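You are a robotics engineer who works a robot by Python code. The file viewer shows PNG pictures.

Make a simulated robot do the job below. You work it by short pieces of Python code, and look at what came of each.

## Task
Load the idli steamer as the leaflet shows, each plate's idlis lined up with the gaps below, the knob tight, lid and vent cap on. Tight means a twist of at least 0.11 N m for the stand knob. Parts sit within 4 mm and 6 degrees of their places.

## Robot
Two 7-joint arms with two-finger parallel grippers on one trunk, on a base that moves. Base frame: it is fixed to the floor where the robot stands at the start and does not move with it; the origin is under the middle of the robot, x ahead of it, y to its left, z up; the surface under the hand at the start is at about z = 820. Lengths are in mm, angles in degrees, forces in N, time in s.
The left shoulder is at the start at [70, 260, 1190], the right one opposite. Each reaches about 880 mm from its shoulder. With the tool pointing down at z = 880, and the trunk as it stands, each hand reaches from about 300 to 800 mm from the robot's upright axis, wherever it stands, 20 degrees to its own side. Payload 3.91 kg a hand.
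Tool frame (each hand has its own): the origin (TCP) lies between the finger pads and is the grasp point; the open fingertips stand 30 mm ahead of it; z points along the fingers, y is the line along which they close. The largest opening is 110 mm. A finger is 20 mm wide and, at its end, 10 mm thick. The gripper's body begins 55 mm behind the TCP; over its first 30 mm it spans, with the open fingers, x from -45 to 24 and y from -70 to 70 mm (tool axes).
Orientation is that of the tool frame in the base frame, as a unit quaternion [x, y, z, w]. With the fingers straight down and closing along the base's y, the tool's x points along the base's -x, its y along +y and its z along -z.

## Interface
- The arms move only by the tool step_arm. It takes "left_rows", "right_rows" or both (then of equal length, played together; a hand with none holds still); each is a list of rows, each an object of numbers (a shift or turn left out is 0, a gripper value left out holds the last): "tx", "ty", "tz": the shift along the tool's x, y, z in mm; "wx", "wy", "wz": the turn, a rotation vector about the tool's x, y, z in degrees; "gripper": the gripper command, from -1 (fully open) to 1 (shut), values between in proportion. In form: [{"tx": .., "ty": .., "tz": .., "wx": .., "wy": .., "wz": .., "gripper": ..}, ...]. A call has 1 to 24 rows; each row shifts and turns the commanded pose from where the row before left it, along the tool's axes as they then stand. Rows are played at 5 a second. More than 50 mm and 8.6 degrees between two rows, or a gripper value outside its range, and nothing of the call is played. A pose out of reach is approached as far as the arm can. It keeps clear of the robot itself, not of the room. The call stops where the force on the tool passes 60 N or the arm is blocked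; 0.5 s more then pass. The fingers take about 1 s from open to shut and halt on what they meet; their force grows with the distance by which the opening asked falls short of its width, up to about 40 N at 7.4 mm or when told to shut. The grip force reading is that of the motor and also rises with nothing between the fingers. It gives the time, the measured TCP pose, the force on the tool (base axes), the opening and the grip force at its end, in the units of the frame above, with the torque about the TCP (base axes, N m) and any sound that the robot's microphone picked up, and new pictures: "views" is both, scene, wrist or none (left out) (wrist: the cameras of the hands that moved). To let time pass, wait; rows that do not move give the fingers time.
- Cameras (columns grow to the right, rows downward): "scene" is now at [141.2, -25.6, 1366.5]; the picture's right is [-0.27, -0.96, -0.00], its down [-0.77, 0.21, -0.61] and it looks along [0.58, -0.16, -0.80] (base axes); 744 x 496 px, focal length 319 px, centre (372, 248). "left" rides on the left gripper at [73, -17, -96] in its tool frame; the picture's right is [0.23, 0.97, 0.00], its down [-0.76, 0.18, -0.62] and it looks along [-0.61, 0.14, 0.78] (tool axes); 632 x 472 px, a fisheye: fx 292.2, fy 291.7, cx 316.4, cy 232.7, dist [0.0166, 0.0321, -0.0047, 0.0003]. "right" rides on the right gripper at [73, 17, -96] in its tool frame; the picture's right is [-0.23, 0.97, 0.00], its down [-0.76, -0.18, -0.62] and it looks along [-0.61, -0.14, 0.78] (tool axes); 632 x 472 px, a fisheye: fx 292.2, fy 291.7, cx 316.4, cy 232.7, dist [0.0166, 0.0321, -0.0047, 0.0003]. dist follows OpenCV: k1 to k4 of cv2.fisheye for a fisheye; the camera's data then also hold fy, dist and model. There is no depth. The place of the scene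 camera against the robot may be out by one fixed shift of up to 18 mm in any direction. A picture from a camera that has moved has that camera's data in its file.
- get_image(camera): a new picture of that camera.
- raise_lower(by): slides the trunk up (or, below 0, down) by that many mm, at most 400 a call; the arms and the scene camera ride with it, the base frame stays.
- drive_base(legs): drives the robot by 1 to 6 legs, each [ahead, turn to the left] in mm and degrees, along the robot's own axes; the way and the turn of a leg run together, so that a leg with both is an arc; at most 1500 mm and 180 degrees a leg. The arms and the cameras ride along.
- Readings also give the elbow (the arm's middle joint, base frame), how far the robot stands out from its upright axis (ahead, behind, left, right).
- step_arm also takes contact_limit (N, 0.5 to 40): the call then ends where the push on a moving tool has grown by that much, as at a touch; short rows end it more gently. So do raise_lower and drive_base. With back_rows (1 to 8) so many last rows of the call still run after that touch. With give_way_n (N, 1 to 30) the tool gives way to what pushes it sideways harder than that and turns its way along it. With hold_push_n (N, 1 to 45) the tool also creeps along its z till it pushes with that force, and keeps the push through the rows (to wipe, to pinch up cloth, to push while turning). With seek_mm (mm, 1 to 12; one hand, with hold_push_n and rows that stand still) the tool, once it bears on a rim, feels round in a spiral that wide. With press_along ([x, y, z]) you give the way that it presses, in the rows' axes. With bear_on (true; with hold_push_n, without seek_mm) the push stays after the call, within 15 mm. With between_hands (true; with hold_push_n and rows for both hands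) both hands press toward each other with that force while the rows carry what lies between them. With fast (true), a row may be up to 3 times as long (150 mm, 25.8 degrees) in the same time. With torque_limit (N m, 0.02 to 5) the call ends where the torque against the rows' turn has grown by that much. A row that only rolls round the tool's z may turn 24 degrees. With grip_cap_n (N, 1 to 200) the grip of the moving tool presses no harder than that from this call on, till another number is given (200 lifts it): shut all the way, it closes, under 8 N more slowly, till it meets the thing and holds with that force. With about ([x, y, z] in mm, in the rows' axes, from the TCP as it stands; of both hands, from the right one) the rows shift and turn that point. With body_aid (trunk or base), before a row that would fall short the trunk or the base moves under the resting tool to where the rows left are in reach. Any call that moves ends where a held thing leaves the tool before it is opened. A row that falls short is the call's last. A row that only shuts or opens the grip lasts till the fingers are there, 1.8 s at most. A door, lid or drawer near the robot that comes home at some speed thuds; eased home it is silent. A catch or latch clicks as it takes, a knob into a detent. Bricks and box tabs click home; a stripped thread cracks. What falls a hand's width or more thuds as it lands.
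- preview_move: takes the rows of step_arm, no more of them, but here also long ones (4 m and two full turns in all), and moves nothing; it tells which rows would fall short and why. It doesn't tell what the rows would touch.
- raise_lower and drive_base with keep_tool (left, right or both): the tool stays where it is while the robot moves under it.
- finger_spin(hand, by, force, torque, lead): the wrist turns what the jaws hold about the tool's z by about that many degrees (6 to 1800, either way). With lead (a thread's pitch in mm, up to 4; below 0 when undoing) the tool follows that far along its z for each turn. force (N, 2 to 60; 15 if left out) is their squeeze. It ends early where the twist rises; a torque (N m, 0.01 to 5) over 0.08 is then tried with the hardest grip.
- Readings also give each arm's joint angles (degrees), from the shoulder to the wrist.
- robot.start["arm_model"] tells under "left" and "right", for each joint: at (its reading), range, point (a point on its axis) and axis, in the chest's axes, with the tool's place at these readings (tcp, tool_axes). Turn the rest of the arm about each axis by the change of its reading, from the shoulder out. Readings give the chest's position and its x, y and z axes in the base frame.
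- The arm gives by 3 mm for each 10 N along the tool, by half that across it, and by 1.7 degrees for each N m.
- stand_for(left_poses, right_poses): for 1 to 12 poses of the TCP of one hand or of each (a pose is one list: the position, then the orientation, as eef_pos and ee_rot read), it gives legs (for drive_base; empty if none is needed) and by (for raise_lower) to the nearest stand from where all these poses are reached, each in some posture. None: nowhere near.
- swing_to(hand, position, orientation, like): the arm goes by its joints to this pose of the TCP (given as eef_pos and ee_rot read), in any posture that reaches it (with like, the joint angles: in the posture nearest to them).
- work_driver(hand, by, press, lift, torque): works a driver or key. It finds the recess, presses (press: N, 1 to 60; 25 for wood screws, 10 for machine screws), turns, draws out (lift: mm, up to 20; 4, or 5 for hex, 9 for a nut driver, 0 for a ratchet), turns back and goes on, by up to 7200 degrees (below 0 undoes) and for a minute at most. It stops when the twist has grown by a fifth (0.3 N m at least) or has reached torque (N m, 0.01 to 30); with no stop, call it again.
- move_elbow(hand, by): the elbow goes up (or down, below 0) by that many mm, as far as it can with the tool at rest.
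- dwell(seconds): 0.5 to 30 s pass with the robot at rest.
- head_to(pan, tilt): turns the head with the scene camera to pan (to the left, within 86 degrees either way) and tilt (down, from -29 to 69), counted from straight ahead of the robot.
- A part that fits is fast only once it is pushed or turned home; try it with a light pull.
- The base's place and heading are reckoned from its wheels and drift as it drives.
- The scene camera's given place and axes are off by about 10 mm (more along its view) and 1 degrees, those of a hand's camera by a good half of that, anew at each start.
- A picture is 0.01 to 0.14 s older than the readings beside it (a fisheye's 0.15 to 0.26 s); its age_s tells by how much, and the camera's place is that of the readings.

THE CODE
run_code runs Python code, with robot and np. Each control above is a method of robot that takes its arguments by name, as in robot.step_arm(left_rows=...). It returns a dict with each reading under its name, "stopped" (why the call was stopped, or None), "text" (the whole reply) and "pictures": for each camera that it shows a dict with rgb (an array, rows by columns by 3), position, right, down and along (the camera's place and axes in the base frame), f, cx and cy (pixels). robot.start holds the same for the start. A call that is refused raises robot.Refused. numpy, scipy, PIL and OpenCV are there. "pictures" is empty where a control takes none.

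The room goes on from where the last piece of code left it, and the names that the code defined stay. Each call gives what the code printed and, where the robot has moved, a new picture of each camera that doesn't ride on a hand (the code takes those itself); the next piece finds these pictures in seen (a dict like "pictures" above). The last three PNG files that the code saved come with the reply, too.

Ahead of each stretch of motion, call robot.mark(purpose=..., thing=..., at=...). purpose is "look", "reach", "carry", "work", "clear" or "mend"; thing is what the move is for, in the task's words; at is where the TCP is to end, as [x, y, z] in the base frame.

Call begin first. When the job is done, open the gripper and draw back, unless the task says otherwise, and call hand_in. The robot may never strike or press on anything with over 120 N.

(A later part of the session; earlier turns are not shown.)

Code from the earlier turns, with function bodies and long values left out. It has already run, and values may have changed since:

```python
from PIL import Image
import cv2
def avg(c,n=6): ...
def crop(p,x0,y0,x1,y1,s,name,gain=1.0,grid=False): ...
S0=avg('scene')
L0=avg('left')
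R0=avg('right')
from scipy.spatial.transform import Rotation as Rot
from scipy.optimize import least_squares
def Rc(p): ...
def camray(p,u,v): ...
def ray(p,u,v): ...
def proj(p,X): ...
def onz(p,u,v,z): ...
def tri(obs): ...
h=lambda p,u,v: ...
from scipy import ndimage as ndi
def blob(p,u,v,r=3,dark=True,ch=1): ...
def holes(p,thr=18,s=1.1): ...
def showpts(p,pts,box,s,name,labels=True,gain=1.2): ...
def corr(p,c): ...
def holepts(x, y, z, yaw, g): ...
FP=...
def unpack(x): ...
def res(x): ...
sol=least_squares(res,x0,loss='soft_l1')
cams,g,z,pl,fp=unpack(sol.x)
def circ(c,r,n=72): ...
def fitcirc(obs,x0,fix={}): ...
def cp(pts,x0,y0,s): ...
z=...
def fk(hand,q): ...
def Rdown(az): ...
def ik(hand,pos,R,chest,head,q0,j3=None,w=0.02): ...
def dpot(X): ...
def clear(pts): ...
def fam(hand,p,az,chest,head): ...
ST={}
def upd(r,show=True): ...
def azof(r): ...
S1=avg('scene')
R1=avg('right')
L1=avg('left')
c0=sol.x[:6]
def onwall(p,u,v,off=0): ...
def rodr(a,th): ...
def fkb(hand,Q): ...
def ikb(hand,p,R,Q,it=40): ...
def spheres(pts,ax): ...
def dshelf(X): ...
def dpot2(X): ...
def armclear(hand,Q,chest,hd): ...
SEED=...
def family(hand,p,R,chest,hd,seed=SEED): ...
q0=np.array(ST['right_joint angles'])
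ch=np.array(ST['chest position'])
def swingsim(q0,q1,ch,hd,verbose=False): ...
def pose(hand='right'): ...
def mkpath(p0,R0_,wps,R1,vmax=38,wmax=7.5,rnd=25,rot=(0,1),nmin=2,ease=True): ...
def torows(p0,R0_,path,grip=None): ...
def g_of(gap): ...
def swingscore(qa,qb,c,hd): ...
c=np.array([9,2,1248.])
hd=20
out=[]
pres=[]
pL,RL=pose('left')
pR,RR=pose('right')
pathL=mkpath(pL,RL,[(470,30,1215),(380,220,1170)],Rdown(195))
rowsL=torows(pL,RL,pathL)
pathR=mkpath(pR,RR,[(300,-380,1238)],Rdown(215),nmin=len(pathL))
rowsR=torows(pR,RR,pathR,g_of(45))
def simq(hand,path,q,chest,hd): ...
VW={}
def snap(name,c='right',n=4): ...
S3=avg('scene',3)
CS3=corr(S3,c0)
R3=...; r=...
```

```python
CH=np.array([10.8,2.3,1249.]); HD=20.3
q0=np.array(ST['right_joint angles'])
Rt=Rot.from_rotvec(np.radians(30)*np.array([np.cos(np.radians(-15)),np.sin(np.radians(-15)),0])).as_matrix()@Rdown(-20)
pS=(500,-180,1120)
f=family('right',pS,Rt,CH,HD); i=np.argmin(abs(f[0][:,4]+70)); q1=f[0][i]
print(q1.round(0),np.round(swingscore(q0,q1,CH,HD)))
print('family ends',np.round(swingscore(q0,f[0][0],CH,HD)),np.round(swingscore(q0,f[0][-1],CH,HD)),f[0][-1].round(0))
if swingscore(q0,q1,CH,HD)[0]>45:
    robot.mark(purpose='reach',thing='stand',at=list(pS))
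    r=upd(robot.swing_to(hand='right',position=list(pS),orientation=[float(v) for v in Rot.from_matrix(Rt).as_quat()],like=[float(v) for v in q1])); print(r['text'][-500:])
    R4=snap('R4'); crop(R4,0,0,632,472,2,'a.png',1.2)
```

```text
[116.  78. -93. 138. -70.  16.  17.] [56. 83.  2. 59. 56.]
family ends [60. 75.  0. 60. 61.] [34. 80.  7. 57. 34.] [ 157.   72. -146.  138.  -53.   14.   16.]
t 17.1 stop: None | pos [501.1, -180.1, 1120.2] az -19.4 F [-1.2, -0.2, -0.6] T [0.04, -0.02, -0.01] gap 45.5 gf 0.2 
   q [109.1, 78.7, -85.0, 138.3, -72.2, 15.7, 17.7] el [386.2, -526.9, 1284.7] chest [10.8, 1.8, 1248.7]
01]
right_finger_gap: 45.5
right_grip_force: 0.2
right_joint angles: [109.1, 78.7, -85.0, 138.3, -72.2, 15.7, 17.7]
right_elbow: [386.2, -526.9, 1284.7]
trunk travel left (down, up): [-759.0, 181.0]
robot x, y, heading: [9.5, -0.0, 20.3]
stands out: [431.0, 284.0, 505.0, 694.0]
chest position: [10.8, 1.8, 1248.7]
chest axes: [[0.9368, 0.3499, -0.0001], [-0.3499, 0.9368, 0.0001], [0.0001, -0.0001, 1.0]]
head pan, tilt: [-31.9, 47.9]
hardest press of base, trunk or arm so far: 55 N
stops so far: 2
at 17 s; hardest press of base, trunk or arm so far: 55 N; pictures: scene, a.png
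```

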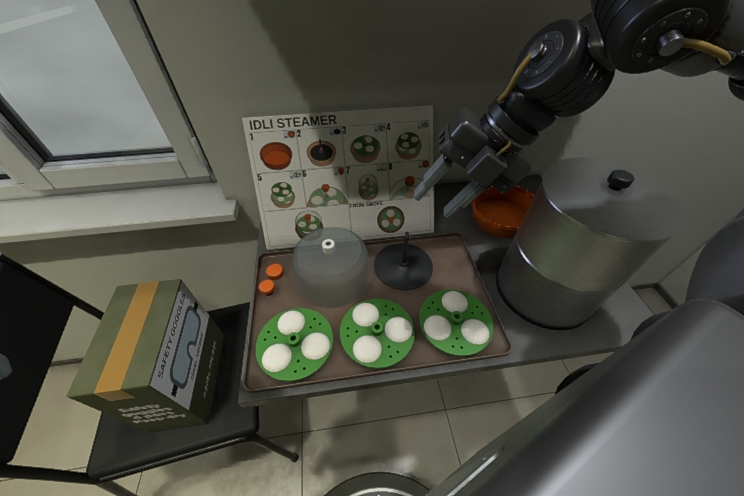

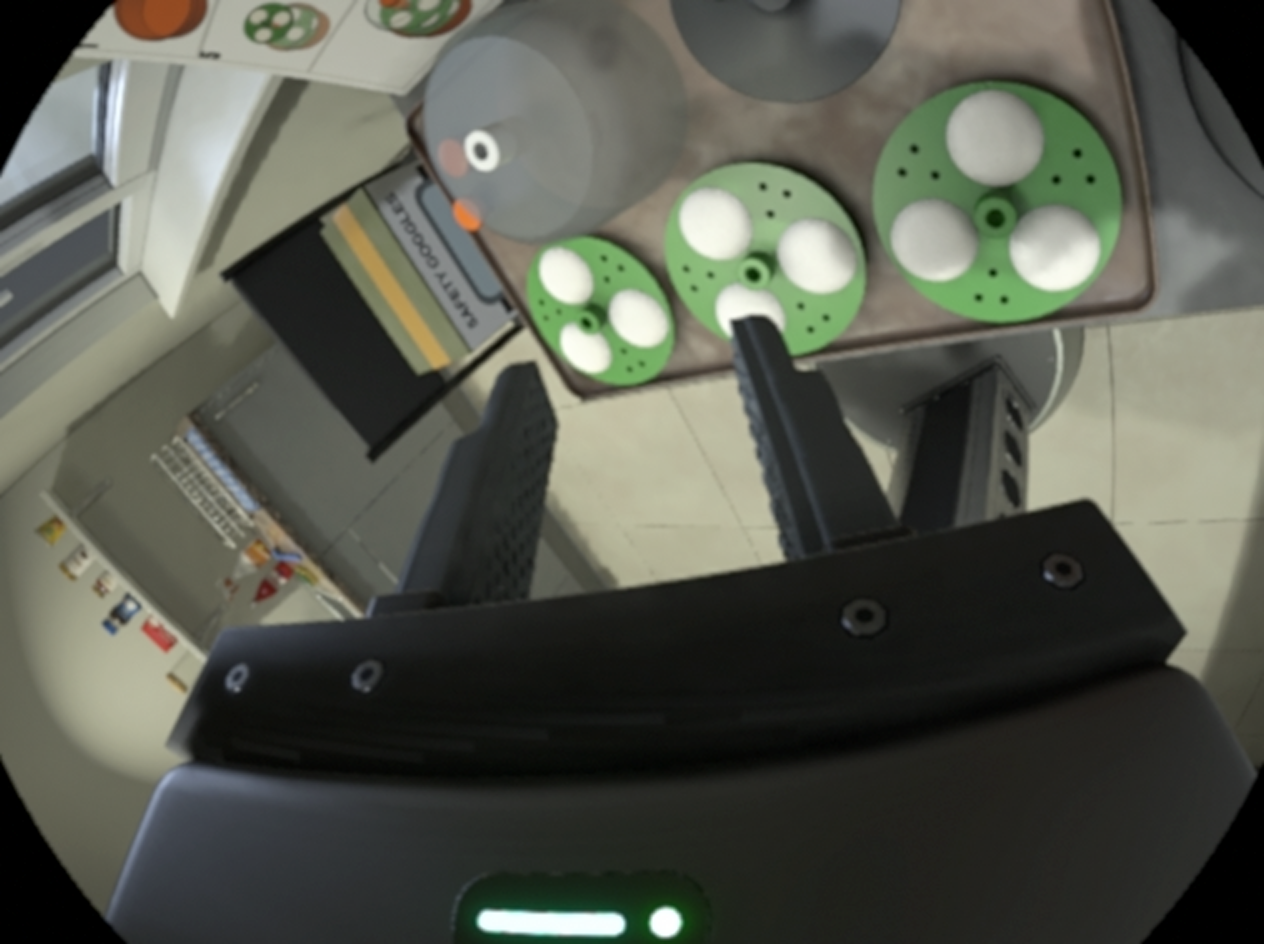

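```python
for n,p,c,ep in (('S0',S0,'scene',0),('L0',L0,'left',0),('R0',R0,'right',0),('S1',S1,'scene',0),('L1',L1,'left',0),('R1',R1,'right',0)):
    p['cam']=c; VW[n]=p
for n in VW: VW[n]['ep']=0 if n in('S0','L0','R0','S1','L1','R1','R2','L2') else 1
EST=dict(mount={'right':sol.x[12:18].copy(),'left':sol.x[6:12].copy(),'scene':sol.x[:6].copy()},drift=np.zeros(3),g=np.array(g),z=z,pl={k:np.array(v) for k,v in pl.items()},view={},fp={k:np.array(v) for k,v in fp.items()})
def camof(n,E=None):
    E=E or EST; p=VW[n] if isinstance(n,str) else n
    c=E['mount'][p['cam']]+(E['view'].get(n,0) if isinstance(n,str) else 0); q=corr(p,c)
    if p.get('ep',1)==0:
        d=E['drift']; Rz=Rot.from_euler('z',d[2],degrees=True).as_matrix(); q['position']=Rz@q['position']+[d[0],d[1],0]
        for k in('right','down','along'): q[k]=Rz@q[k]
    return q
HOB={}
def matchholes(n,plates='ABC',tol=1.5,thr=10):
    cam=camof(n); p=VW[n]; out=[]
    for k in plates:
        P3=holepts(*EST['pl'][k][:2],EST['z'],EST['pl'][k][2],EST['g']); uv=proj(cam,P3)
        dist=np.linalg.norm(P3.mean(0)-cam['position']); rp=2.2*292/dist
        s=max(1.1,rp*.7); r=int(max(3,round(rp*1.5+1)))
        im=p['rgb'].astype(float); lg=np.log(im[...,1]+10)
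        d=ndi.gaussian_filter(lg,s*2.2)-ndi.gaussian_filter(lg,s*.7)
        gm=ndi.gaussian_filter(im,(s*2,s*2,0)); green=(gm[...,1]>gm[...,0]*1.12)&(gm[...,1]>gm[...,2]*1.15)
        m=(d==ndi.maximum_filter(d,5))&(d>thr/100)&green; m[:r+1]=0;m[-r-1:]=0;m[:,:r+1]=0;m[:,-r-1:]=0
        D=np.array([blob(p,u,v,r) for v,u in zip(*np.nonzero(m))])
        if len(D)==0: continue
        D=D[np.isfinite(D).all(1)]; best=(0,None)
        for a in uv:
            for b in D:
                if np.linalg.norm(a-b)<12:
                    e=np.linalg.norm((uv+b-a)[:,None]-D[None],axis=2).min(1); sc=np.clip(1-e/(tol*2),0,1).sum()
                    if sc>best[0]: best=(sc,b-a)
        if best[0]<2.2: continue
        e=np.linalg.norm((uv+best[1])[:,None]-D[None],axis=2)
        out+=[(k,i,D[e[i].argmin()]) for i in range(9) if e[i].min()<tol*1.5]
    HOB[n]=out; return len(out)
FOB={k:list(v) for k,v in FP.items() if k in('rodtop','rodbase','vent','cap','knob','hubA','hubB','hubC')}
EXTRA=[]
def BA(show=True):
    vs=list(HOB); fk_=list(FOB)
    vs+=[v for k in fk_ for v,_ in FOB[k] if v not in vs]; vs=list(dict.fromkeys(vs))
    def un(x):
        E=dict(mount={'right':x[0:6],'left':x[6:12],'scene':x[12:18]},drift=x[18:21],g=x[21:24],z=x[24],pl={k:x[25+3*i:28+3*i] for i,k in enumerate('ABC')})
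        E['view']={v:x[34+6*i:40+6*i] for i,v in enumerate(vs)}; o=34+6*len(vs); E['fp']={k:x[o+3*i:o+3+3*i] for i,k in enumerate(fk_)}; return E
    x0=np.concatenate([EST['mount']['right'],EST['mount']['left'],EST['mount']['scene'],EST['drift'],EST['g'],[EST['z']]]+[EST['pl'][k] for k in 'ABC']+[EST['view'].get(v,np.zeros(6)) for v in vs]+[EST['fp'][k] for k in fk_])
    def f(x):
        E=un(x); C={v:camof(v,E) for v in vs}; H={k:holepts(*E['pl'][k][:2],E['z'],E['pl'][k][2],E['g']) for k in 'ABC'}; r=[]
        for v in HOB:
            if HOB[v]: r.append(((proj(C[v],[H[k][i] for k,i,_ in HOB[v]])-[u for _,_,u in HOB[v]])/.2).ravel())
        for k in fk_:
            for v,uv in FOB[k]: r.append((proj(C[v],E['fp'][k])[0]-uv)/.5)
        for v in vs: r.append(E['view'][v]/(np.array([5,5,5,.5,.5,.5]) if VW[v]['cam']=='scene' else np.array([.7,.7,.7,.15,.15,.15])))
        r+=[x[0:6]/[3.5,3.5,3.5,.45,.45,.45],x[6:12]/[3.5,3.5,3.5,.45,.45,.45],x[12:18]/[12,12,12,.8,.8,.8],x[18:21]/[3,3,.5]]
        for fn in EXTRA: r.append(fn(E))
        return np.concatenate(r)
    s=least_squares(f,x0,loss='soft_l1',max_nfev=25); E=un(s.x); EST['fp'].update(E.pop('fp')); EST.update(E)
    sd=un(np.sqrt(np.diag(np.linalg.pinv(s.jac.T@s.jac))))
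    if show:
        print('cost',s.cost,len(s.fun),'mountR',E['mount']['right'],'+-',sd['mount']['right'],'drift',E['drift'],'g',E['g'],'z',round(E['z'],2),'+-',round(sd['z'],2))
        for k in 'ABC': print(k,E['pl'][k],sd['pl'][k])
        for k in fk_: print(k,EST['fp'][k],sd['fp'][k])
        for v in vs:
            if VW[v]['cam']=='right': print(v,E['view'][v])
for n in VW: print(n,matchholes(n),end='; ')
BA()
```

```text
R2 0; code4:11: RuntimeWarning: invalid value encountered in scalar divide
  u,v=(a*xx).sum()/a.sum(),(a*yy).sum()/a.sum()
Traceback (most recent call last):
  File "code25", line 62, in <module>
    for n in VW: print(n,matchholes(n),end='; ')
                         ~~~~~~~~~~^^^
  File "code25", line 23, in matchholes
    D=np.array([blob(p,u,v,r) for v,u in zip(*np.nonzero(m))])
                ~~~~^^^^^^^^^
  File "code4", line 5, in blob
    ui,vi=int(round(u)),int(round(v))
              ~~~~~^^^
ValueError: cannot convert float NaN to integer
at 17 s; hardest press of base, trunk or arm so far: 55 N; pictures: none, as the robot has not moved
```

```python
_blob=blob
def blob(p,u,v,r=3,dark=True,ch=1):
    try:
        with np.errstate(all='ignore'): return _blob(p,u,v,r,dark,ch)
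    except Exception: return (np.nan,np.nan)
def matchholes(n,plates='ABC',tol=1.5,thr=10):
    cam=camof(n); p=VW[n]; out=[]
    for k in plates:
        P3=holepts(*EST['pl'][k][:2],EST['z'],EST['pl'][k][2],EST['g']); uv=proj(cam,P3)
        dist=np.linalg.norm(P3.mean(0)-cam['position']); rp=2.2*292/dist
        s=max(1.1,rp*.7); r=int(max(3,round(rp*1.5+1)))
        im=p['rgb'].astype(float); lg=np.log(im[...,1]+10)
        d=ndi.gaussian_filter(lg,s*2.2)-ndi.gaussian_filter(lg,s*.7)
        gm=ndi.gaussian_filter(im,(s*2,s*2,0)); green=(gm[...,1]>gm[...,0]*1.12)&(gm[...,1]>gm[...,2]*1.15)
        m=(d==ndi.maximum_filter(d,5))&(d>thr/100)&green; m[:r+1]=0;m[-r-1:]=0;m[:,:r+1]=0;m[:,-r-1:]=0
        D=np.array([blob(p,u,v,r) for v,u in zip(*np.nonzero(m))])
        if len(D)==0: continue
        D=D[np.isfinite(D).all(1)]; best=(0,None)
        for a in uv:
            for b in D:
                if np.linalg.norm(a-b)<12:
                    e=np.linalg.norm((uv+b-a)[:,None]-D[None],axis=2).min(1); sc=np.clip(1-e/(tol*2),0,1).sum()
                    if sc>best[0]: best=(sc,b-a)
        if best[0]<2.2: continue
        e=np.linalg.norm((uv+best[1])[:,None]-D[None],axis=2)
        out+=[(k,i,D[e[i].argmin()]) for i in range(9) if e[i].min()<tol*1.5]
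    HOB[n]=out; return len(out)
for n in VW: print(n,matchholes(n),end='; ')
BA()
```

```text
R2 0; L2 0; R3 0; L3 0; S4 0; R4 0; S0 0; L0 0; R0 0; S1 0; L1 0; R1 0; code25:55: RuntimeWarning: invalid value encountered in sqrt
  sd=un(np.sqrt(np.diag(np.linalg.pinv(s.jac.T@s.jac))))
cost 2.4496147661739243 137 mountR [-0.05 -0.15 -0.53 -0.01  0.03 -0.32] +- [3.47 3.   2.96 0.37 0.35 0.37] drift [ 0. -0.  0.] g [ 2633.94 -5157.97 -7561.41] z -7088.11 +- nan
A [ 7240.32 -2356.27  5199.49] [nan  0. nan]
B [13061.29 10662.92  -308.42] [ 0. nan nan]
C [  6220.71 -11258.36  -2075.92] [0. 0. 0.]
rodtop [ 595.41 -166.19  937.67] [5.37 6.89 5.62]
rodbase [ 595.81 -165.98  840.97] [5.71 7.05 7.24]
vent [598.8   -1.69 936.35] [5.42 7.45 6.01]
cap [631.39 126.45 840.91] [6.57 9.07 8.42]
knob [586.01 143.3  844.83] [6.19 8.92 8.38]
hubA [451.02  89.99 851.35] [5.07 7.49 7.43]
hubB [441.54 -69.78 851.18] [4.8  6.33 6.85]
hubC [ 432.18 -230.13  851.11] [5.07 5.99 6.62]
R2 [-0. -0. -0.  0. -0. -0.]
R3 [-0.  0. -0. -0.  0.  0.]
R4 [ 0.  0. -0.  0.  0.  0.]
R0 [-0.   -0.01 -0.02 -0.    0.   -0.03]
R1 [-0.  0. -0.  0.  0. -0.]
at 17 s; hardest press of base, trunk or arm so far: 55 N; pictures: none, as the robot has not moved
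```

```python
_c,_g,_z,_pl,_fp=unpack(sol.x)
EST=dict(mount={'right':sol.x[12:18].copy(),'left':sol.x[6:12].copy(),'scene':sol.x[:6].copy()},drift=np.zeros(3),g=np.array(_g),z=float(_z),pl={k:np.array(v) for k,v in _pl.items()},view={},fp={k:np.array(v) for k,v in _fp.items()})
for n in VW: print(n,matchholes(n),end='; ')
BA()
```

```text
R2 16; L2 21; R3 19; L3 12; S4 27; R4 27; S0 27; L0 18; R0 21; S1 27; L1 21; R1 25; cost 72.77321392911117 659 mountR [ 0.22  3.56  3.05  0.22  0.15 -0.51] +- [1.19 2.02 2.61 0.13 0.15 0.19] drift [-0.26 -0.95  0.11] g [39.97 58.03  8.03] z 836.29 +- 3.47
A [451.72  88.39 -53.08] [1.61 1.76 0.22]
B [443.2  -71.46 -38.06] [1.3  1.37 0.23]
C [ 434.75 -231.34  -78.02] [1.24 1.18 0.22]
rodtop [ 597.65 -166.65  936.84] [1.46 1.48 3.42]
rodbase [ 597.44 -166.52  840.38] [1.6 1.5 3.7]
vent [600.15  -2.26 935.42] [1.65 1.75 3.47]
cap [631.48 125.8  839.84] [2.13 2.22 3.88]
knob [586.38 142.53 843.52] [2.29 2.27 4.36]
hubA [451.74  88.42 851.21] [1.69 1.88 3.65]
hubB [443.11 -71.25 851.11] [1.39 1.45 3.59]
hubC [ 434.42 -231.59  851.6 ] [1.41 1.35 3.7 ]
R2 [ 0.08  0.32  0.   -0.06 -0.01 -0.04]
R3 [-0.43 -0.46 -0.41  0.22 -0.08 -0.04]
R4 [ 0.08  0.4   2.75 -0.18  0.21  0.28]
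R0 [-0.01 -0.02  0.03  0.01 -0.02 -0.05]
R1 [ 0.23 -0.27 -0.2   0.06 -0.01 -0.03]
at 17 s; hardest press of base, trunk or arm so far: 55 N; pictures: none, as the robot has not moved
```

```python
def toolcam(E=None):
    E=E or EST
    p=dict(VW['R4']); p.update(position=np.array([73,17,-96.]),right=RT0[:,0],down=RT0[:,1],along=RT0[:,2]); return corr(p,E['mount']['right'])
Ms=[VW[n]['Rt'].T@Rc(VW[n]) for n in('R2','R3','R4')]; RT0=Rot.from_matrix(Ms).mean().as_matrix(); print(RT0.T, [VW[n]['Rt'].T@(VW[n]['position']-VW[n]['tcp']) for n in('R2','R3','R4')])
tc=toolcam()
def fpts(gap): return np.array([[x,s*(gap/2+t),30] for s in(-1,1) for x in(-10,10) for t in(0,10)])
def panel(p,pts,box,s,gain=1.6):
    showpts(p,pts,box,s,'t.png',False,gain); return np.array(Image.open('t.png'))
a=np.hstack([panel(R1,proj(tc,fpts(110)),(175,180,245,250),10),panel(R1,proj(tc,fpts(110)),(415,130,485,200),10)])
b=np.hstack([panel(R4,proj(tc,fpts(45.5)),(230,165,300,235),10),panel(R3,proj(tc,fpts(45.5)),(345,145,415,215),10)])
Image.fromarray(np.vstack([a,b])).save('a.png')
print(proj(tc,fpts(110)),proj(tc,fpts(45.5)))
```

```text
[[-0.23  0.97  0.  ]
 [-0.76 -0.18 -0.62]
 [-0.61 -0.14  0.78]] [array([ 69.49,  16.56, -94.59]), array([ 71.8 ,  18.06, -95.43]), array([ 73.09,  16.49, -95.15])]
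[[222.47 222.03]
 [207.06 225.24]
 [207.89 191.79]
 [191.91 195.9 ]
 [425.59 184.58]
 [443.78 181.66]
 [424.53 148.62]
 [444.   145.85]] [[277.4  211.  ]
 [259.57 214.51]
 [265.62 178.02]
 [246.76 182.34]
 [364.1  194.96]
 [383.48 191.6 ]
 [358.42 159.36]
 [379.28 155.75]]
at 17 s; hardest press of base, trunk or arm so far: 55 N; pictures: t.png, a.png
```

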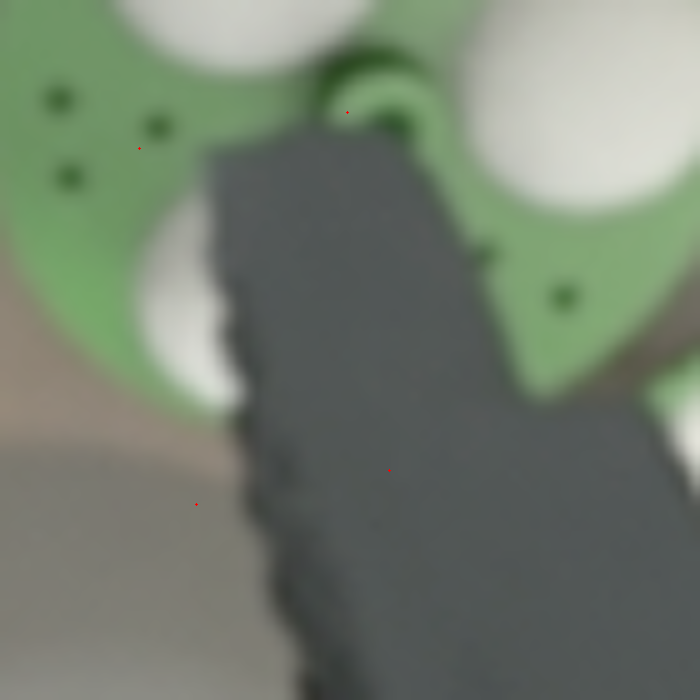

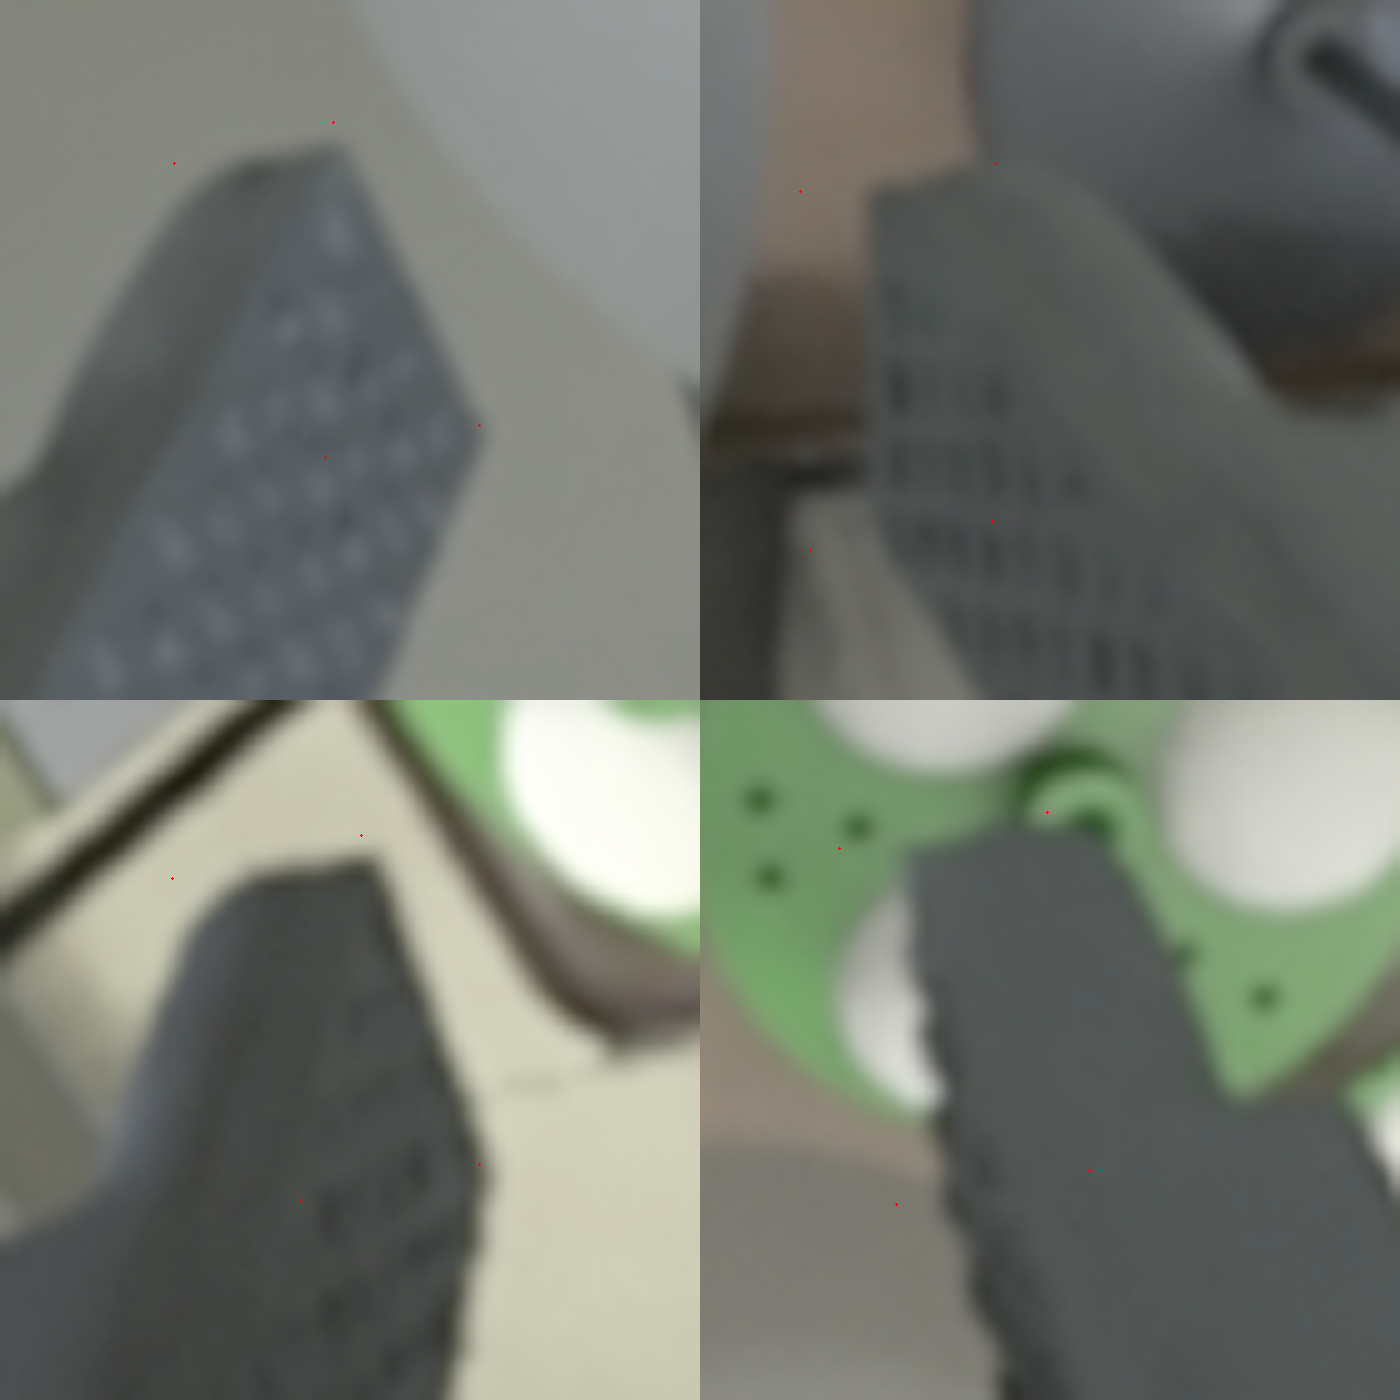

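```python
FING=[(110,-1,1,(208.3,193.8)),(110,-1,-1,(223.1,222.7)),(110,1,1,(431.3,148.2)),(110,1,-1,(431.7,181.5)),(45.5,-1,1,(267.3,180.2)),(45.5,-1,-1,(278.8,211)),(45.5,1,1,(364.8,159.7))]
EST['fp']['pad']=np.array([9.,0,30]); FOB['pad']=[]
def fing(E):
    w,dy,zt=E['fp']['pad']; tc=toolcam(E)
    P3=[[sx*w,sy*(gp/2+dy),zt] for gp,sy,sx,_ in FING]
    return np.r_[((proj(tc,P3)-[f[3] for f in FING])/.5).ravel(),(w-9)/1,dy/.7,(zt-30)/.4]
EXTRA[:]=[fing]
BA(); print(fing(EST)); print(toolcam()['position'])
```

```text
cost 74.88602926998371 676 mountR [-1.16  3.44  4.8   0.26 -0.08 -0.12] +- [0.32 0.43 0.91 0.11 0.12 0.12] drift [-0.09  1.21  0.18] g [39.83 57.83  8.03] z 837.29 +- 1.97
A [456.23  87.53 -53.47] [1.09 1.62 0.17]
B [446.69 -71.74 -38.43] [0.87 1.12 0.18]
C [ 437.2  -231.01  -78.4 ] [0.87 0.83 0.17]
rodtop [ 600.16 -167.64  937.19] [1.24 1.13 1.86]
rodbase [ 599.86 -167.45  841.08] [1.38 1.16 2.37]
vent [603.73  -3.83 935.9 ] [1.34 1.5  1.95]
cap [635.62 123.56 840.84] [1.79 2.03 2.65]
knob [590.92 140.6  844.28] [1.92 2.12 3.28]
hubA [456.31  87.55 852.19] [1.21 1.74 2.25]
hubB [446.66 -71.55 852.01] [1.   1.22 2.17]
hubC [ 436.96 -231.27  852.42] [1.1  1.05 2.35]
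pad [ 9.36  0.93 29.91] [0.15 0.26 0.41]
R2 [ 0.15  0.5   0.01 -0.12  0.01 -0.05]
R3 [-0.27 -0.16 -0.23  0.06 -0.04 -0.11]
R4 [ 0.6  -0.36  0.27  0.05  0.23  0.07]
R0 [-0.02  0.21 -0.11 -0.   -0.01 -0.05]
R1 [ 0.21 -0.16 -0.28  0.03 -0.01 -0.04]
[ 1.3   0.33 -0.27 -0.5  -0.46  0.53  0.49  1.95 -0.25 -0.92 -0.54 -0.26 -0.13 -0.21  0.36  1.33 -0.22]
[ 67.73  14.58 -94.39]
at 17 s; hardest press of base, trunk or arm so far: 55 N; pictures: none, as the robot has not moved
```

```python
CMD=[np.array(pS,float),Rt.copy()]
def check(path,q=None):
    Q=simq('right',path,ST['right_joint angles'] if q is None else q,CH,HD); sh,po,el,t=armclear('right',Q,CH,HD)
    err=np.linalg.norm(t-np.array([p for p,_ in path]),axis=1).max()
    return 'n=%d shelf %.0f pot %.0f ikerr %.1f qend %s elbow %s'%(len(path),sh.min(),po.min(),err,Q[-1].round(0),el[-1].round(0)),min(sh.min(),po.min()),Q[-1]
def plan(wps,R1=None,**k):
    R1=CMD[1] if R1 is None else (Rdown(R1) if np.isscalar(R1) else R1)
    return mkpath(CMD[0],CMD[1],wps,R1,**k)
def run(path,grip=None,extra=[],minclear=12,**k):
    rows=torows(CMD[0],CMD[1],path,grip if np.isscalar(grip) or grip is None else None)
    if grip is not None and not np.isscalar(grip):
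        for row,gv in zip(rows,grip): row['gripper']=float(gv)
    txt,cl,_=check(path); pv=robot.preview_move(right_rows=rows)['text']; print('plan:',txt,'|',pv[:200])
    if cl<minclear or 'every row' not in pv: raise Exception('not run')
    r=upd(robot.step_arm(right_rows=rows+extra,**k))
    if r['stopped']: CMD[:]=pose()
    else: CMD[:]=[path[-1][0].copy(),path[-1][1].copy()]
    dR=np.degrees(Rot.from_matrix(pose()[1]@CMD[1].T).as_rotvec())
    print('   meas-cmd',pose()[0]-CMD[0],dR,'arm clear',[np.round(v,0) for v in armclear('right',ST['right_joint angles'],CH,HD)[:2]])
    for l in r['text'].split('\n'):
        if not any(l.startswith(s) for s in('clock','left_','right_','trunk','robot x','stands','chest','head','left joints','hardest','stops so')): print('   >',l)
    return r
pa=plan([(560,-172,1040),(600,-167.6,990)],-5); print(check(pa)[0])
robot.mark(purpose='reach',thing='stand',at=[600,-167.6,990])
r=run(pa,grip=g_of(36))
R5=snap('R5'); R5['ep']=1; crop(R5,0,0,632,472,2,'a.png',1.3); crop(R5,250,80,400,230,8,'b.png',1.8)
```

```text
n=6 shelf 41 pot 104 ikerr 0.0 qend [  98.   51. -101.  106.  -84.    3.   -9.] elbow [ 507. -382. 1280.]
plan: n=6 shelf 41 pot 104 ikerr 0.0 qend [  98.   51. -101.  106.  -84.    3.   -9.] elbow [ 507. -382. 1280.] | every row is in reach
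t 18.7 stop: None | pos [600.3, -168.1, 989.7] az -4.9 F [0.0, 0.3, -0.1] T [0.01, -0.01, -0.04] gap 36.1 gf 0.0 
   q [109.7, 48.3, -120.0, 108.0, -71.7, 7.9, -7.2] el [500.9, -374.4, 1323.0] chest [10.5, 0.6, 1246.0]
   meas-cmd [ 0.3 -0.5 -0.3] [0.12 0.11 0.07] arm clear [array([41.]), array([154.])]
   > right joints allow a turn about the tool's z of: [180.0, -170.0]
at 19 s; hardest press of base, trunk or arm so far: 55 N; pictures: scene, a.png, b.png
```

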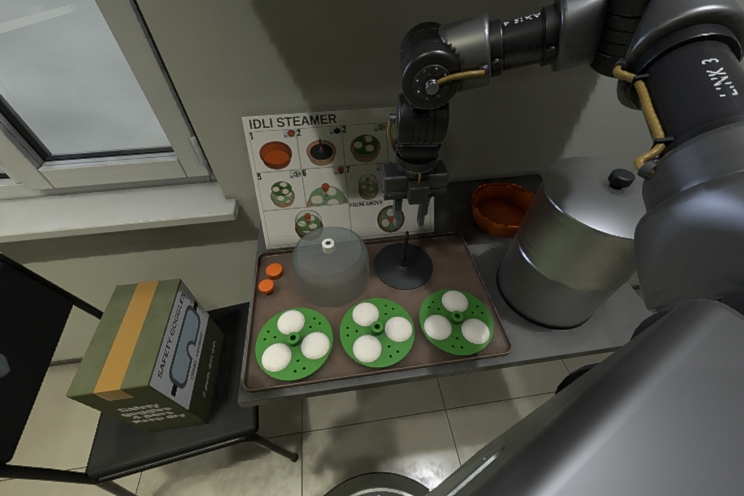

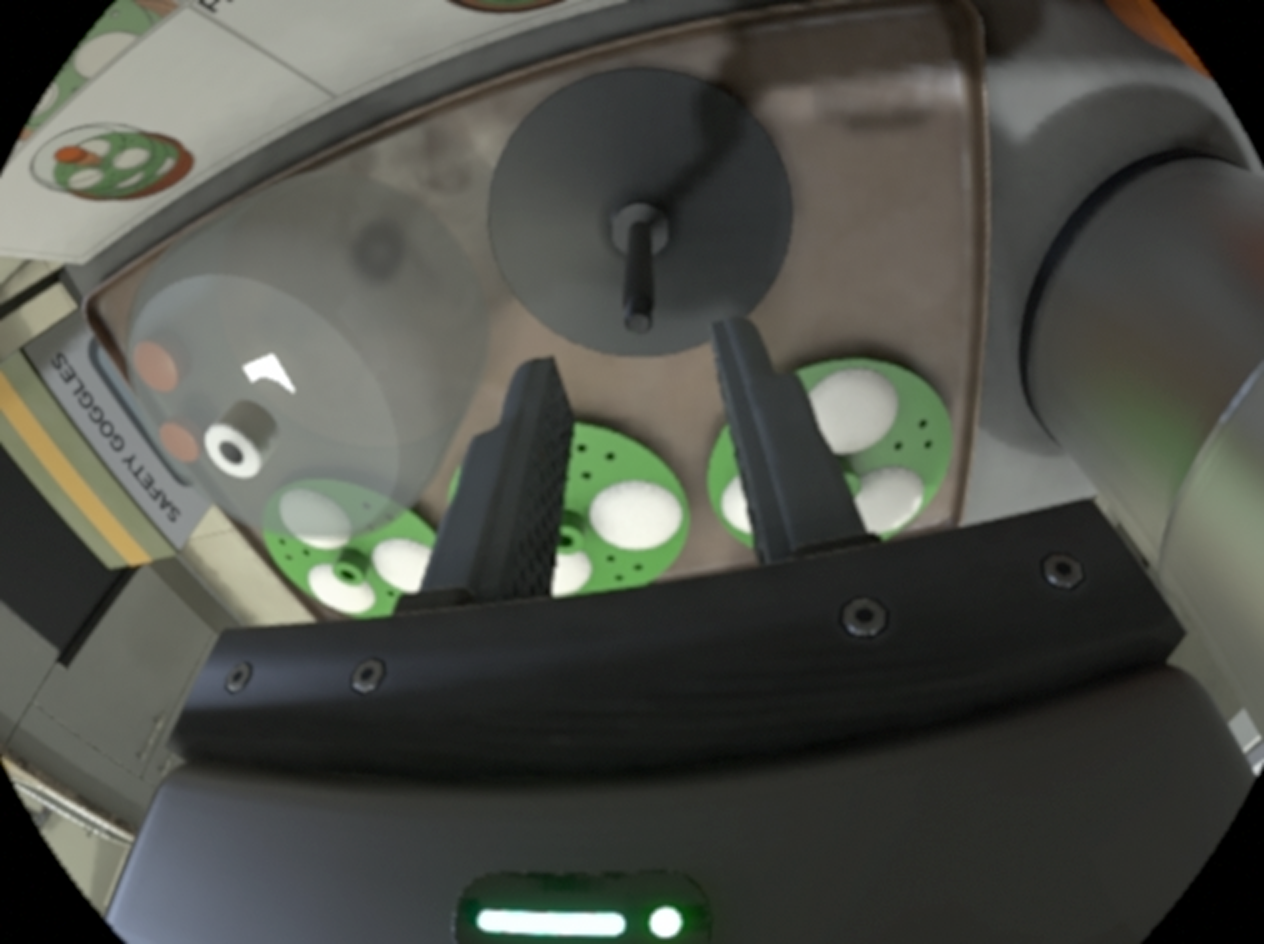

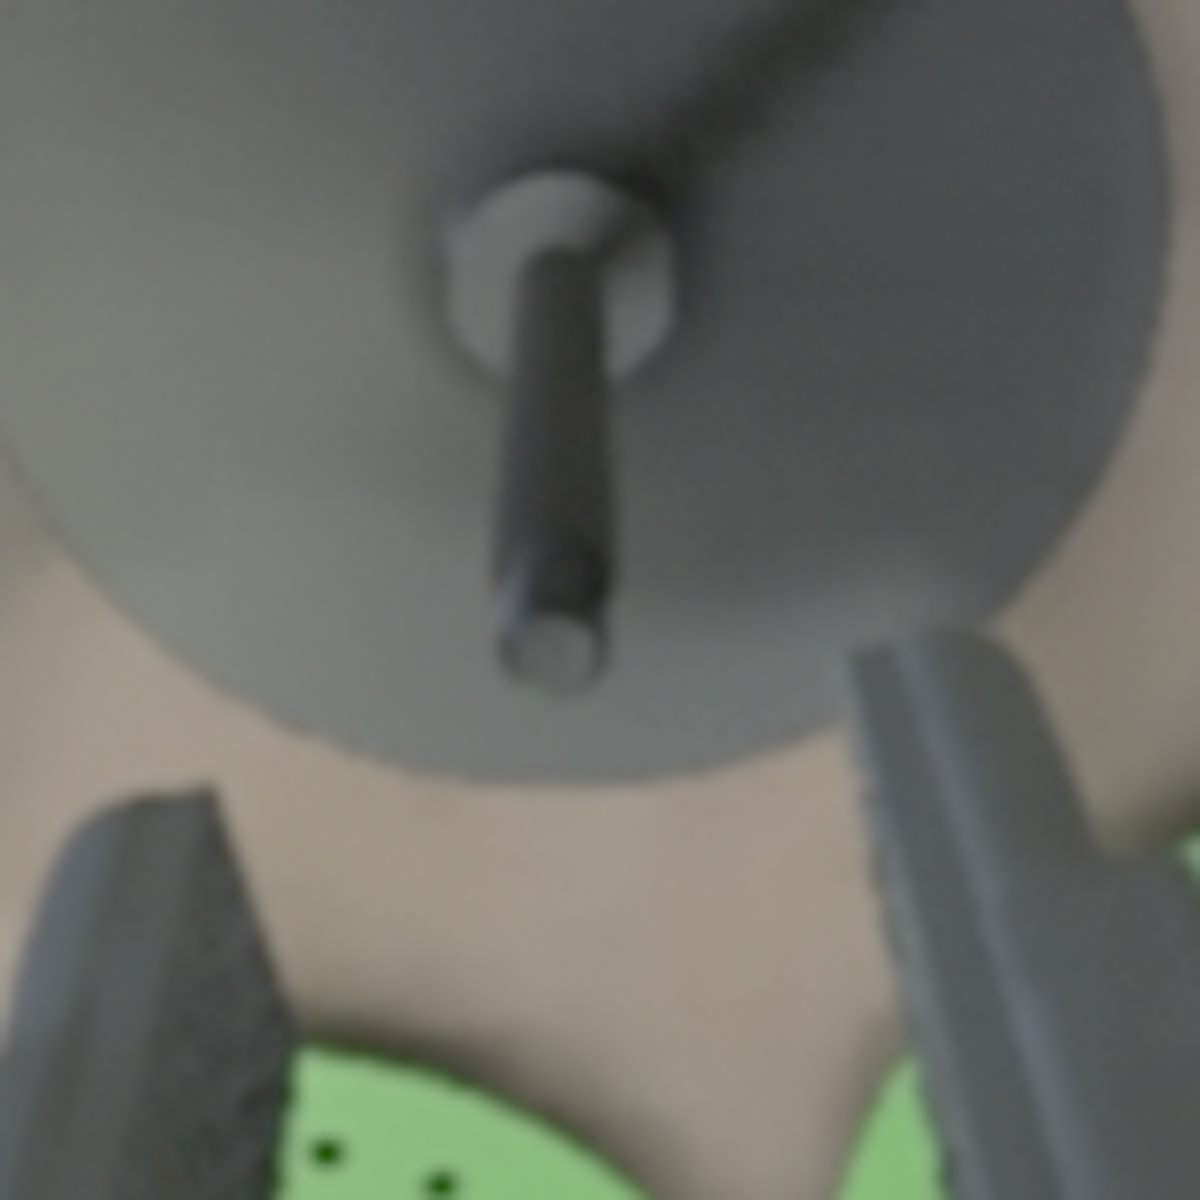

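```python
def c1(u,v,x0,y0,s): return (x0+(u+.5)/s-.5,y0+(v+.5)/s-.5)
FOB['rodtop'].append(('R5',c1(553,655,250,80,8))); FOB['rodbase'].append(('R5',c1(561,283,250,80,8)))
FING+= [(36.1,-1,1,c1(214,786,250,80,8)),(36.1,1,1,c1(847,654,250,80,8))]
print(matchholes('R5')); BA()
def edgepts(n,c,r,rng_=4,N=90,mode='rgb',thr=4,sign=0):
    cam=camof(n); im=ndi.gaussian_filter(VW[n]['rgb'].astype(float),(.6,.6,0)); uv=proj(cam,circ(c,r,N)); uo=proj(cam,circ(c,r+1,N)); out=[]
    tg=np.roll(uv,-1,0)-np.roll(uv,1,0); nr=np.c_[tg[:,1],-tg[:,0]]; nr/=np.linalg.norm(nr,axis=1)[:,None]; nr*=np.sign(((uo-uv)*nr).sum(1))[:,None]
    s=np.arange(-rng_,rng_+.01,.25)
    for i in range(N):
        Pp=uv[i]+s[:,None]*nr[i]
        if Pp.min()<2 or Pp[:,0].max()>im.shape[1]-3 or Pp[:,1].max()>im.shape[0]-3: continue
        v=np.array([ndi.map_coordinates(im[...,k],[Pp[:,1],Pp[:,0]],order=1) for k in range(3)]).T
        if mode=='orange': gq=-np.gradient(v[:,0]-v[:,2])*4
        elif mode=='rgb': gq=np.linalg.norm(np.gradient(v,axis=0),axis=1)*4
        else: gq=sign*np.gradient(v.mean(1))*4
        gq=ndi.gaussian_filter1d(gq,2); j=gq.argmax()
        if j<2 or j>len(s)-3 or gq[j]<thr: continue
        d=(gq[j-1]-gq[j+1])/(2*(gq[j-1]-2*gq[j]+gq[j+1])); out.append(uv[i]+(s[j]+d*.25)*nr[i])
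    return out
def fitc(obs,x0,fix={}):
    x0=np.array(x0,float); free=[i for i in range(4) if i not in fix]
    def full(y):
        x=x0.copy(); x[free]=y
        for k,v in fix.items(): x[k]=v
        return x
    pre=[]
    for n,pts in obs:
        if len(pts): cam=camof(n); pre.append((cam['position'],np.array([ray(cam,*q)[1] for q in pts])))
    def f(y):
        x=full(y); return np.concatenate([np.linalg.norm((o+D*((x[2]-o[2])/D[:,2])[:,None])[:,:2]-x[:2],axis=1)-x[3] for o,D in pre])
    s=least_squares(f,x0[free],loss='cauchy',f_scale=.6); return full(s.x),round(float(np.median(abs(s.fun))),2),len(s.fun)
def autoc(views,x0,fix={},rs=(5,3,2),**k):
    x=np.array(x0,float)
    for rg in rs:
        obs=[(n,edgepts(n,x[:3],x[3],rg,**k)) for n in views]; x,m,nn=fitc(obs,x,fix)
    return x,m,nn,obs
x,m,nn,obs=autoc(['R5','R4','R3','L0','L1','S4','S0'],[600,-167.5,826,66]); print('stand',x,m,nn)
x,m,nn,obs=autoc(['R3','R1','L0','L1','S4','S0','S1'],[710,-474,868,88],mode='orange'); print('bowl',x,m,nn)
def over(n,circs,s=6,pad=12,gain=1.6,size=None):
    cam=camof(n); pts=np.vstack([proj(cam,circ(c[:3],c[3],48)) for c in circs]); H,W=VW[n]['rgb'].shape[:2]
    lo=np.maximum(pts.min(0)-pad,0).astype(int); hi=np.minimum(pts.max(0)+pad,[W,H]).astype(int)
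    if size: s=size/max(hi-lo)
    im=255*(VW[n]['rgb'][lo[1]:hi[1],lo[0]:hi[0]]/255.)**(1/gain); im=cv2.resize(im.astype(np.uint8),None,fx=s,fy=s,interpolation=cv2.INTER_CUBIC)
    for u,v in pts: cv2.circle(im,(int(round((u-lo[0]+.5)*s-.5)),int(round((v-lo[1]+.5)*s-.5))),2,(0,80,255),-1)
    if size:
        o=np.zeros((size+2,size+2,3),np.uint8); o[:im.shape[0],:im.shape[1]]=im; return o
    return im
Image.fromarray(np.vstack([np.hstack([over(n,[x],size=700) for n in ns]) for ns in(('L0','L1'),('S4','R3'))])).save('a.png')
```

```text
15
cost 88.36714312435078 720 mountR [-0.95  3.24  4.69  0.19 -0.17 -0.17] +- [0.31 0.41 0.82 0.11 0.12 0.11] drift [-0.46 -0.28  0.22] g [40.17 58.31  8.03] z 832.58 +- 1.63
A [457.04  90.41 -53.39] [1.09 1.29 0.16]
B [447.59 -70.17 -38.36] [0.88 0.9  0.16]
C [ 438.19 -230.79  -78.34] [0.86 0.7  0.16]
rodtop [ 602.25 -166.39  933.78] [0.91 0.74 1.39]
rodbase [ 602.18 -166.44  836.65] [0.98 0.78 1.8 ]
vent [605.73  -1.46 932.25] [1.27 1.17 1.73]
cap [637.9  126.94 836.2 ] [1.72 1.65 2.41]
knob [592.7  144.03 839.78] [1.9  1.76 3.11]
hubA [457.12  90.46 847.5 ] [1.22 1.44 1.99]
hubB [447.55 -69.96 847.44] [1.   1.03 1.89]
hubC [ 437.91 -231.02  847.91] [1.09 0.96 2.09]
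pad [ 9.37  1.   29.95] [0.14 0.21 0.4 ]
R2 [ 0.3   0.27 -0.01 -0.03  0.06 -0.03]
R3 [-0.21 -0.31 -0.05  0.1  -0.01 -0.16]
R4 [ 0.28 -2.39  0.73  0.14  0.35  0.04]
R0 [ 0.01  0.21  0.13 -0.04  0.01 -0.05]
R1 [ 0.14  0.   -0.2   0.01  0.04 -0.02]
R5 [ 0.45  0.77 -0.76 -0.2  -0.59 -0.03]
stand [ 602.02 -166.41  822.49   69.83] 0.35 515
bowl [ 709.43 -468.24  869.59   88.32] 0.64 328
at 19 s; hardest press of base, trunk or arm so far: 55 N; pictures: a.png
```

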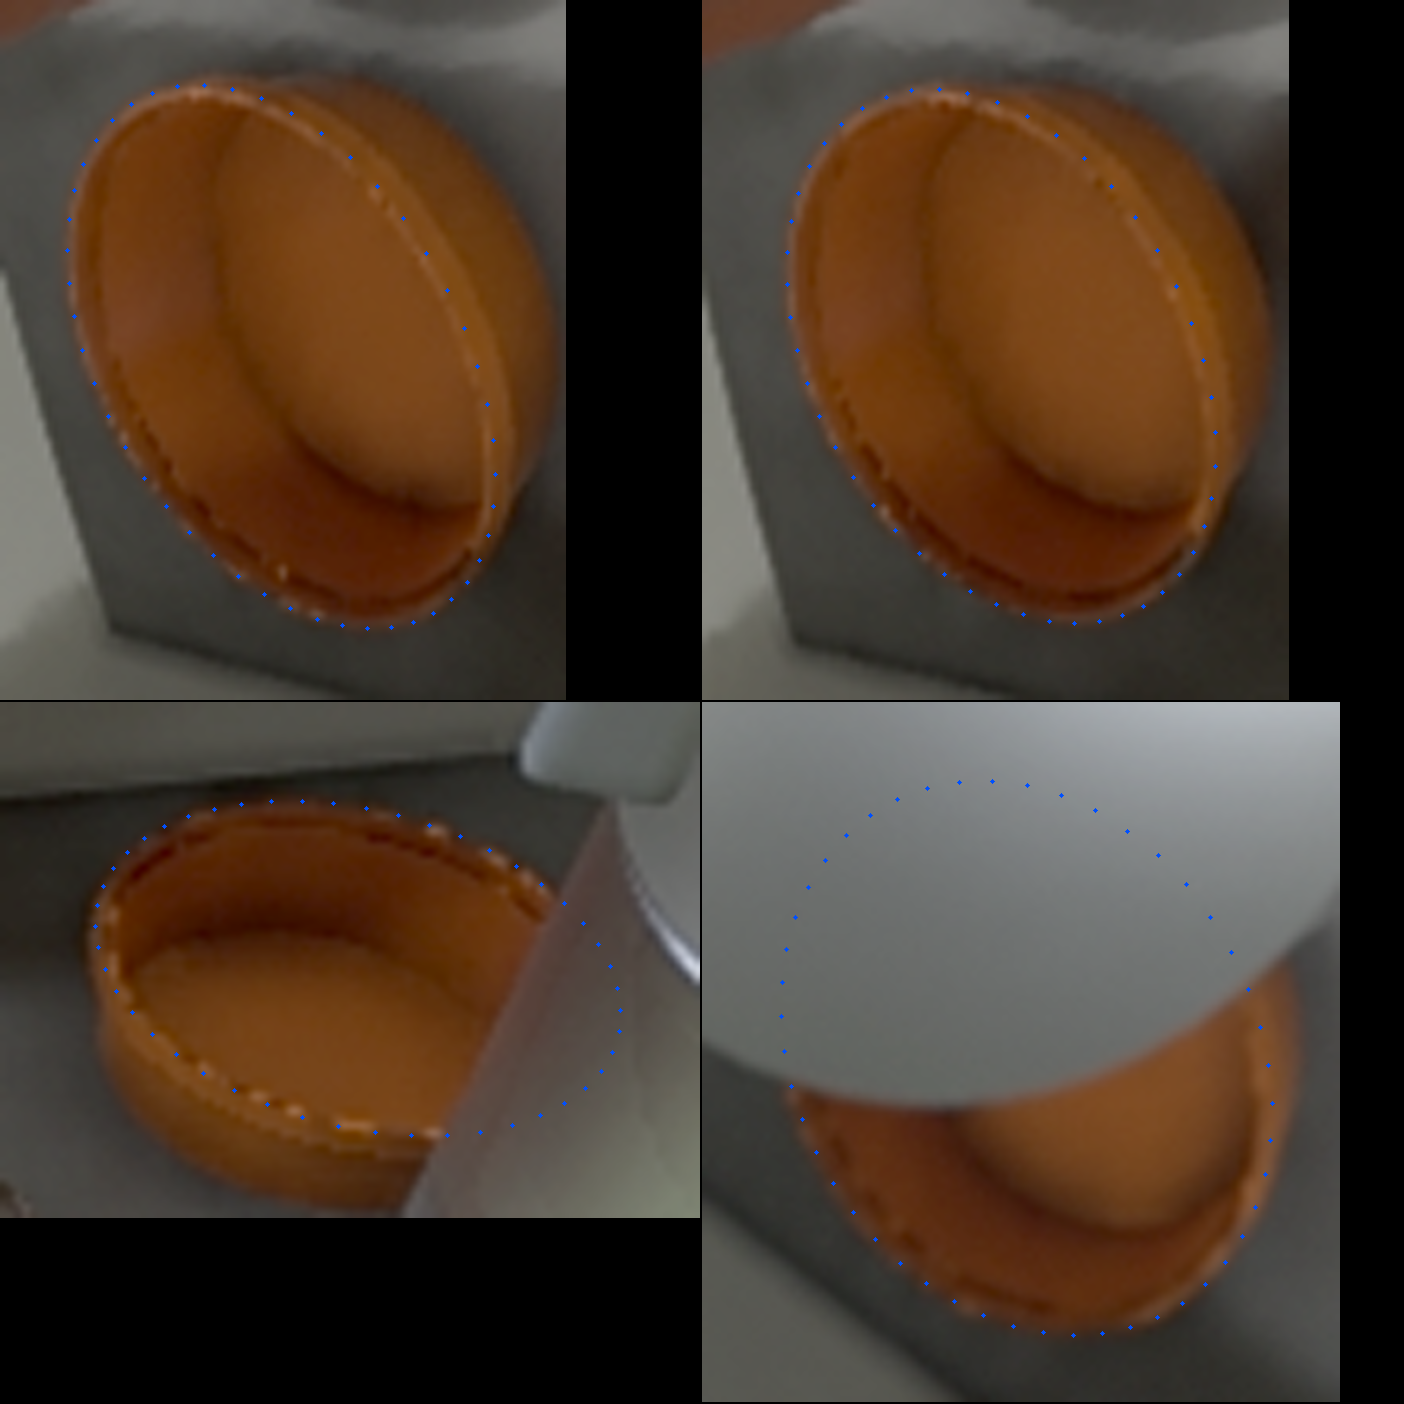

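```python
tc=toolcam()
print('cam reading in cmd frame',CMD[1].T@(R5['position']-CMD[0]),np.degrees(Rot.from_matrix((CMD[1]@RT0).T@Rc(R5)).as_rotvec()))
for uv,zz in ((c1(553,655,250,80,8),934),(c1(561,283,250,80,8),837)):
    X=onz(tc,*uv,990-zz); print('tool',X,'world',CMD[0]+CMD[1]@X)
rr=robot.get_image(camera='right'); print({k:rr[k] for k in rr if k.startswith('right')})
```

```text
cam reading in cmd frame [ 74.56  16.97 -94.8 ] [-0.12  0.07 -0.26]
tool [ 1.45  0.05 56.  ] world [ 601.44 -167.77  934.  ]
tool [  1.65   1.22 153.  ] world [ 601.53 -168.96  837.  ]
{}
at 19 s; hardest press of base, trunk or arm so far: 55 N; pictures: none, as the robot has not moved
```

```python
robot.mark(purpose='reach',thing='stand',at=[601.6,-167.7,915])
pa=plan([(601.6,-167.7,960),(601.6,-167.7,915)],-5,vmax=28)
r=run(pa,grip=g_of(36),extra=[{'gripper':1}])
R6=snap('R6'); R6['ep']=1; crop(R6,0,0,632,472,2,'a.png',1.3)
```

```text
plan: n=5 shelf 46 pot 123 ikerr 0.0 qend [ 100.   47. -122.  104.  -64.    1.   -9.] elbow [ 516. -362. 1282.] | every row is in reach
t 20.8 stop: None | pos [602.1, -167.6, 913.6] az -5.3 F [0.3, 0.1, -1.2] T [-0.05, -0.02, 0.01] gap 9.4 gf 40.1 
   q [99.8, 47.3, -120.9, 104.0, -65.4, 0.9, -9.2] el [517.5, -365.0, 1277.1] chest [10.5, 0.7, 1246.0]
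   meas-cmd [ 0.5  0.1 -1.4] [-0.   -0.   -0.27] arm clear [array([80.]), array([119.])]
   > right joints allow a turn about the tool's z of: [180.0, -160.0]
at 21 s; hardest press of base, trunk or arm so far: 55 N; pictures: scene, a.png
```

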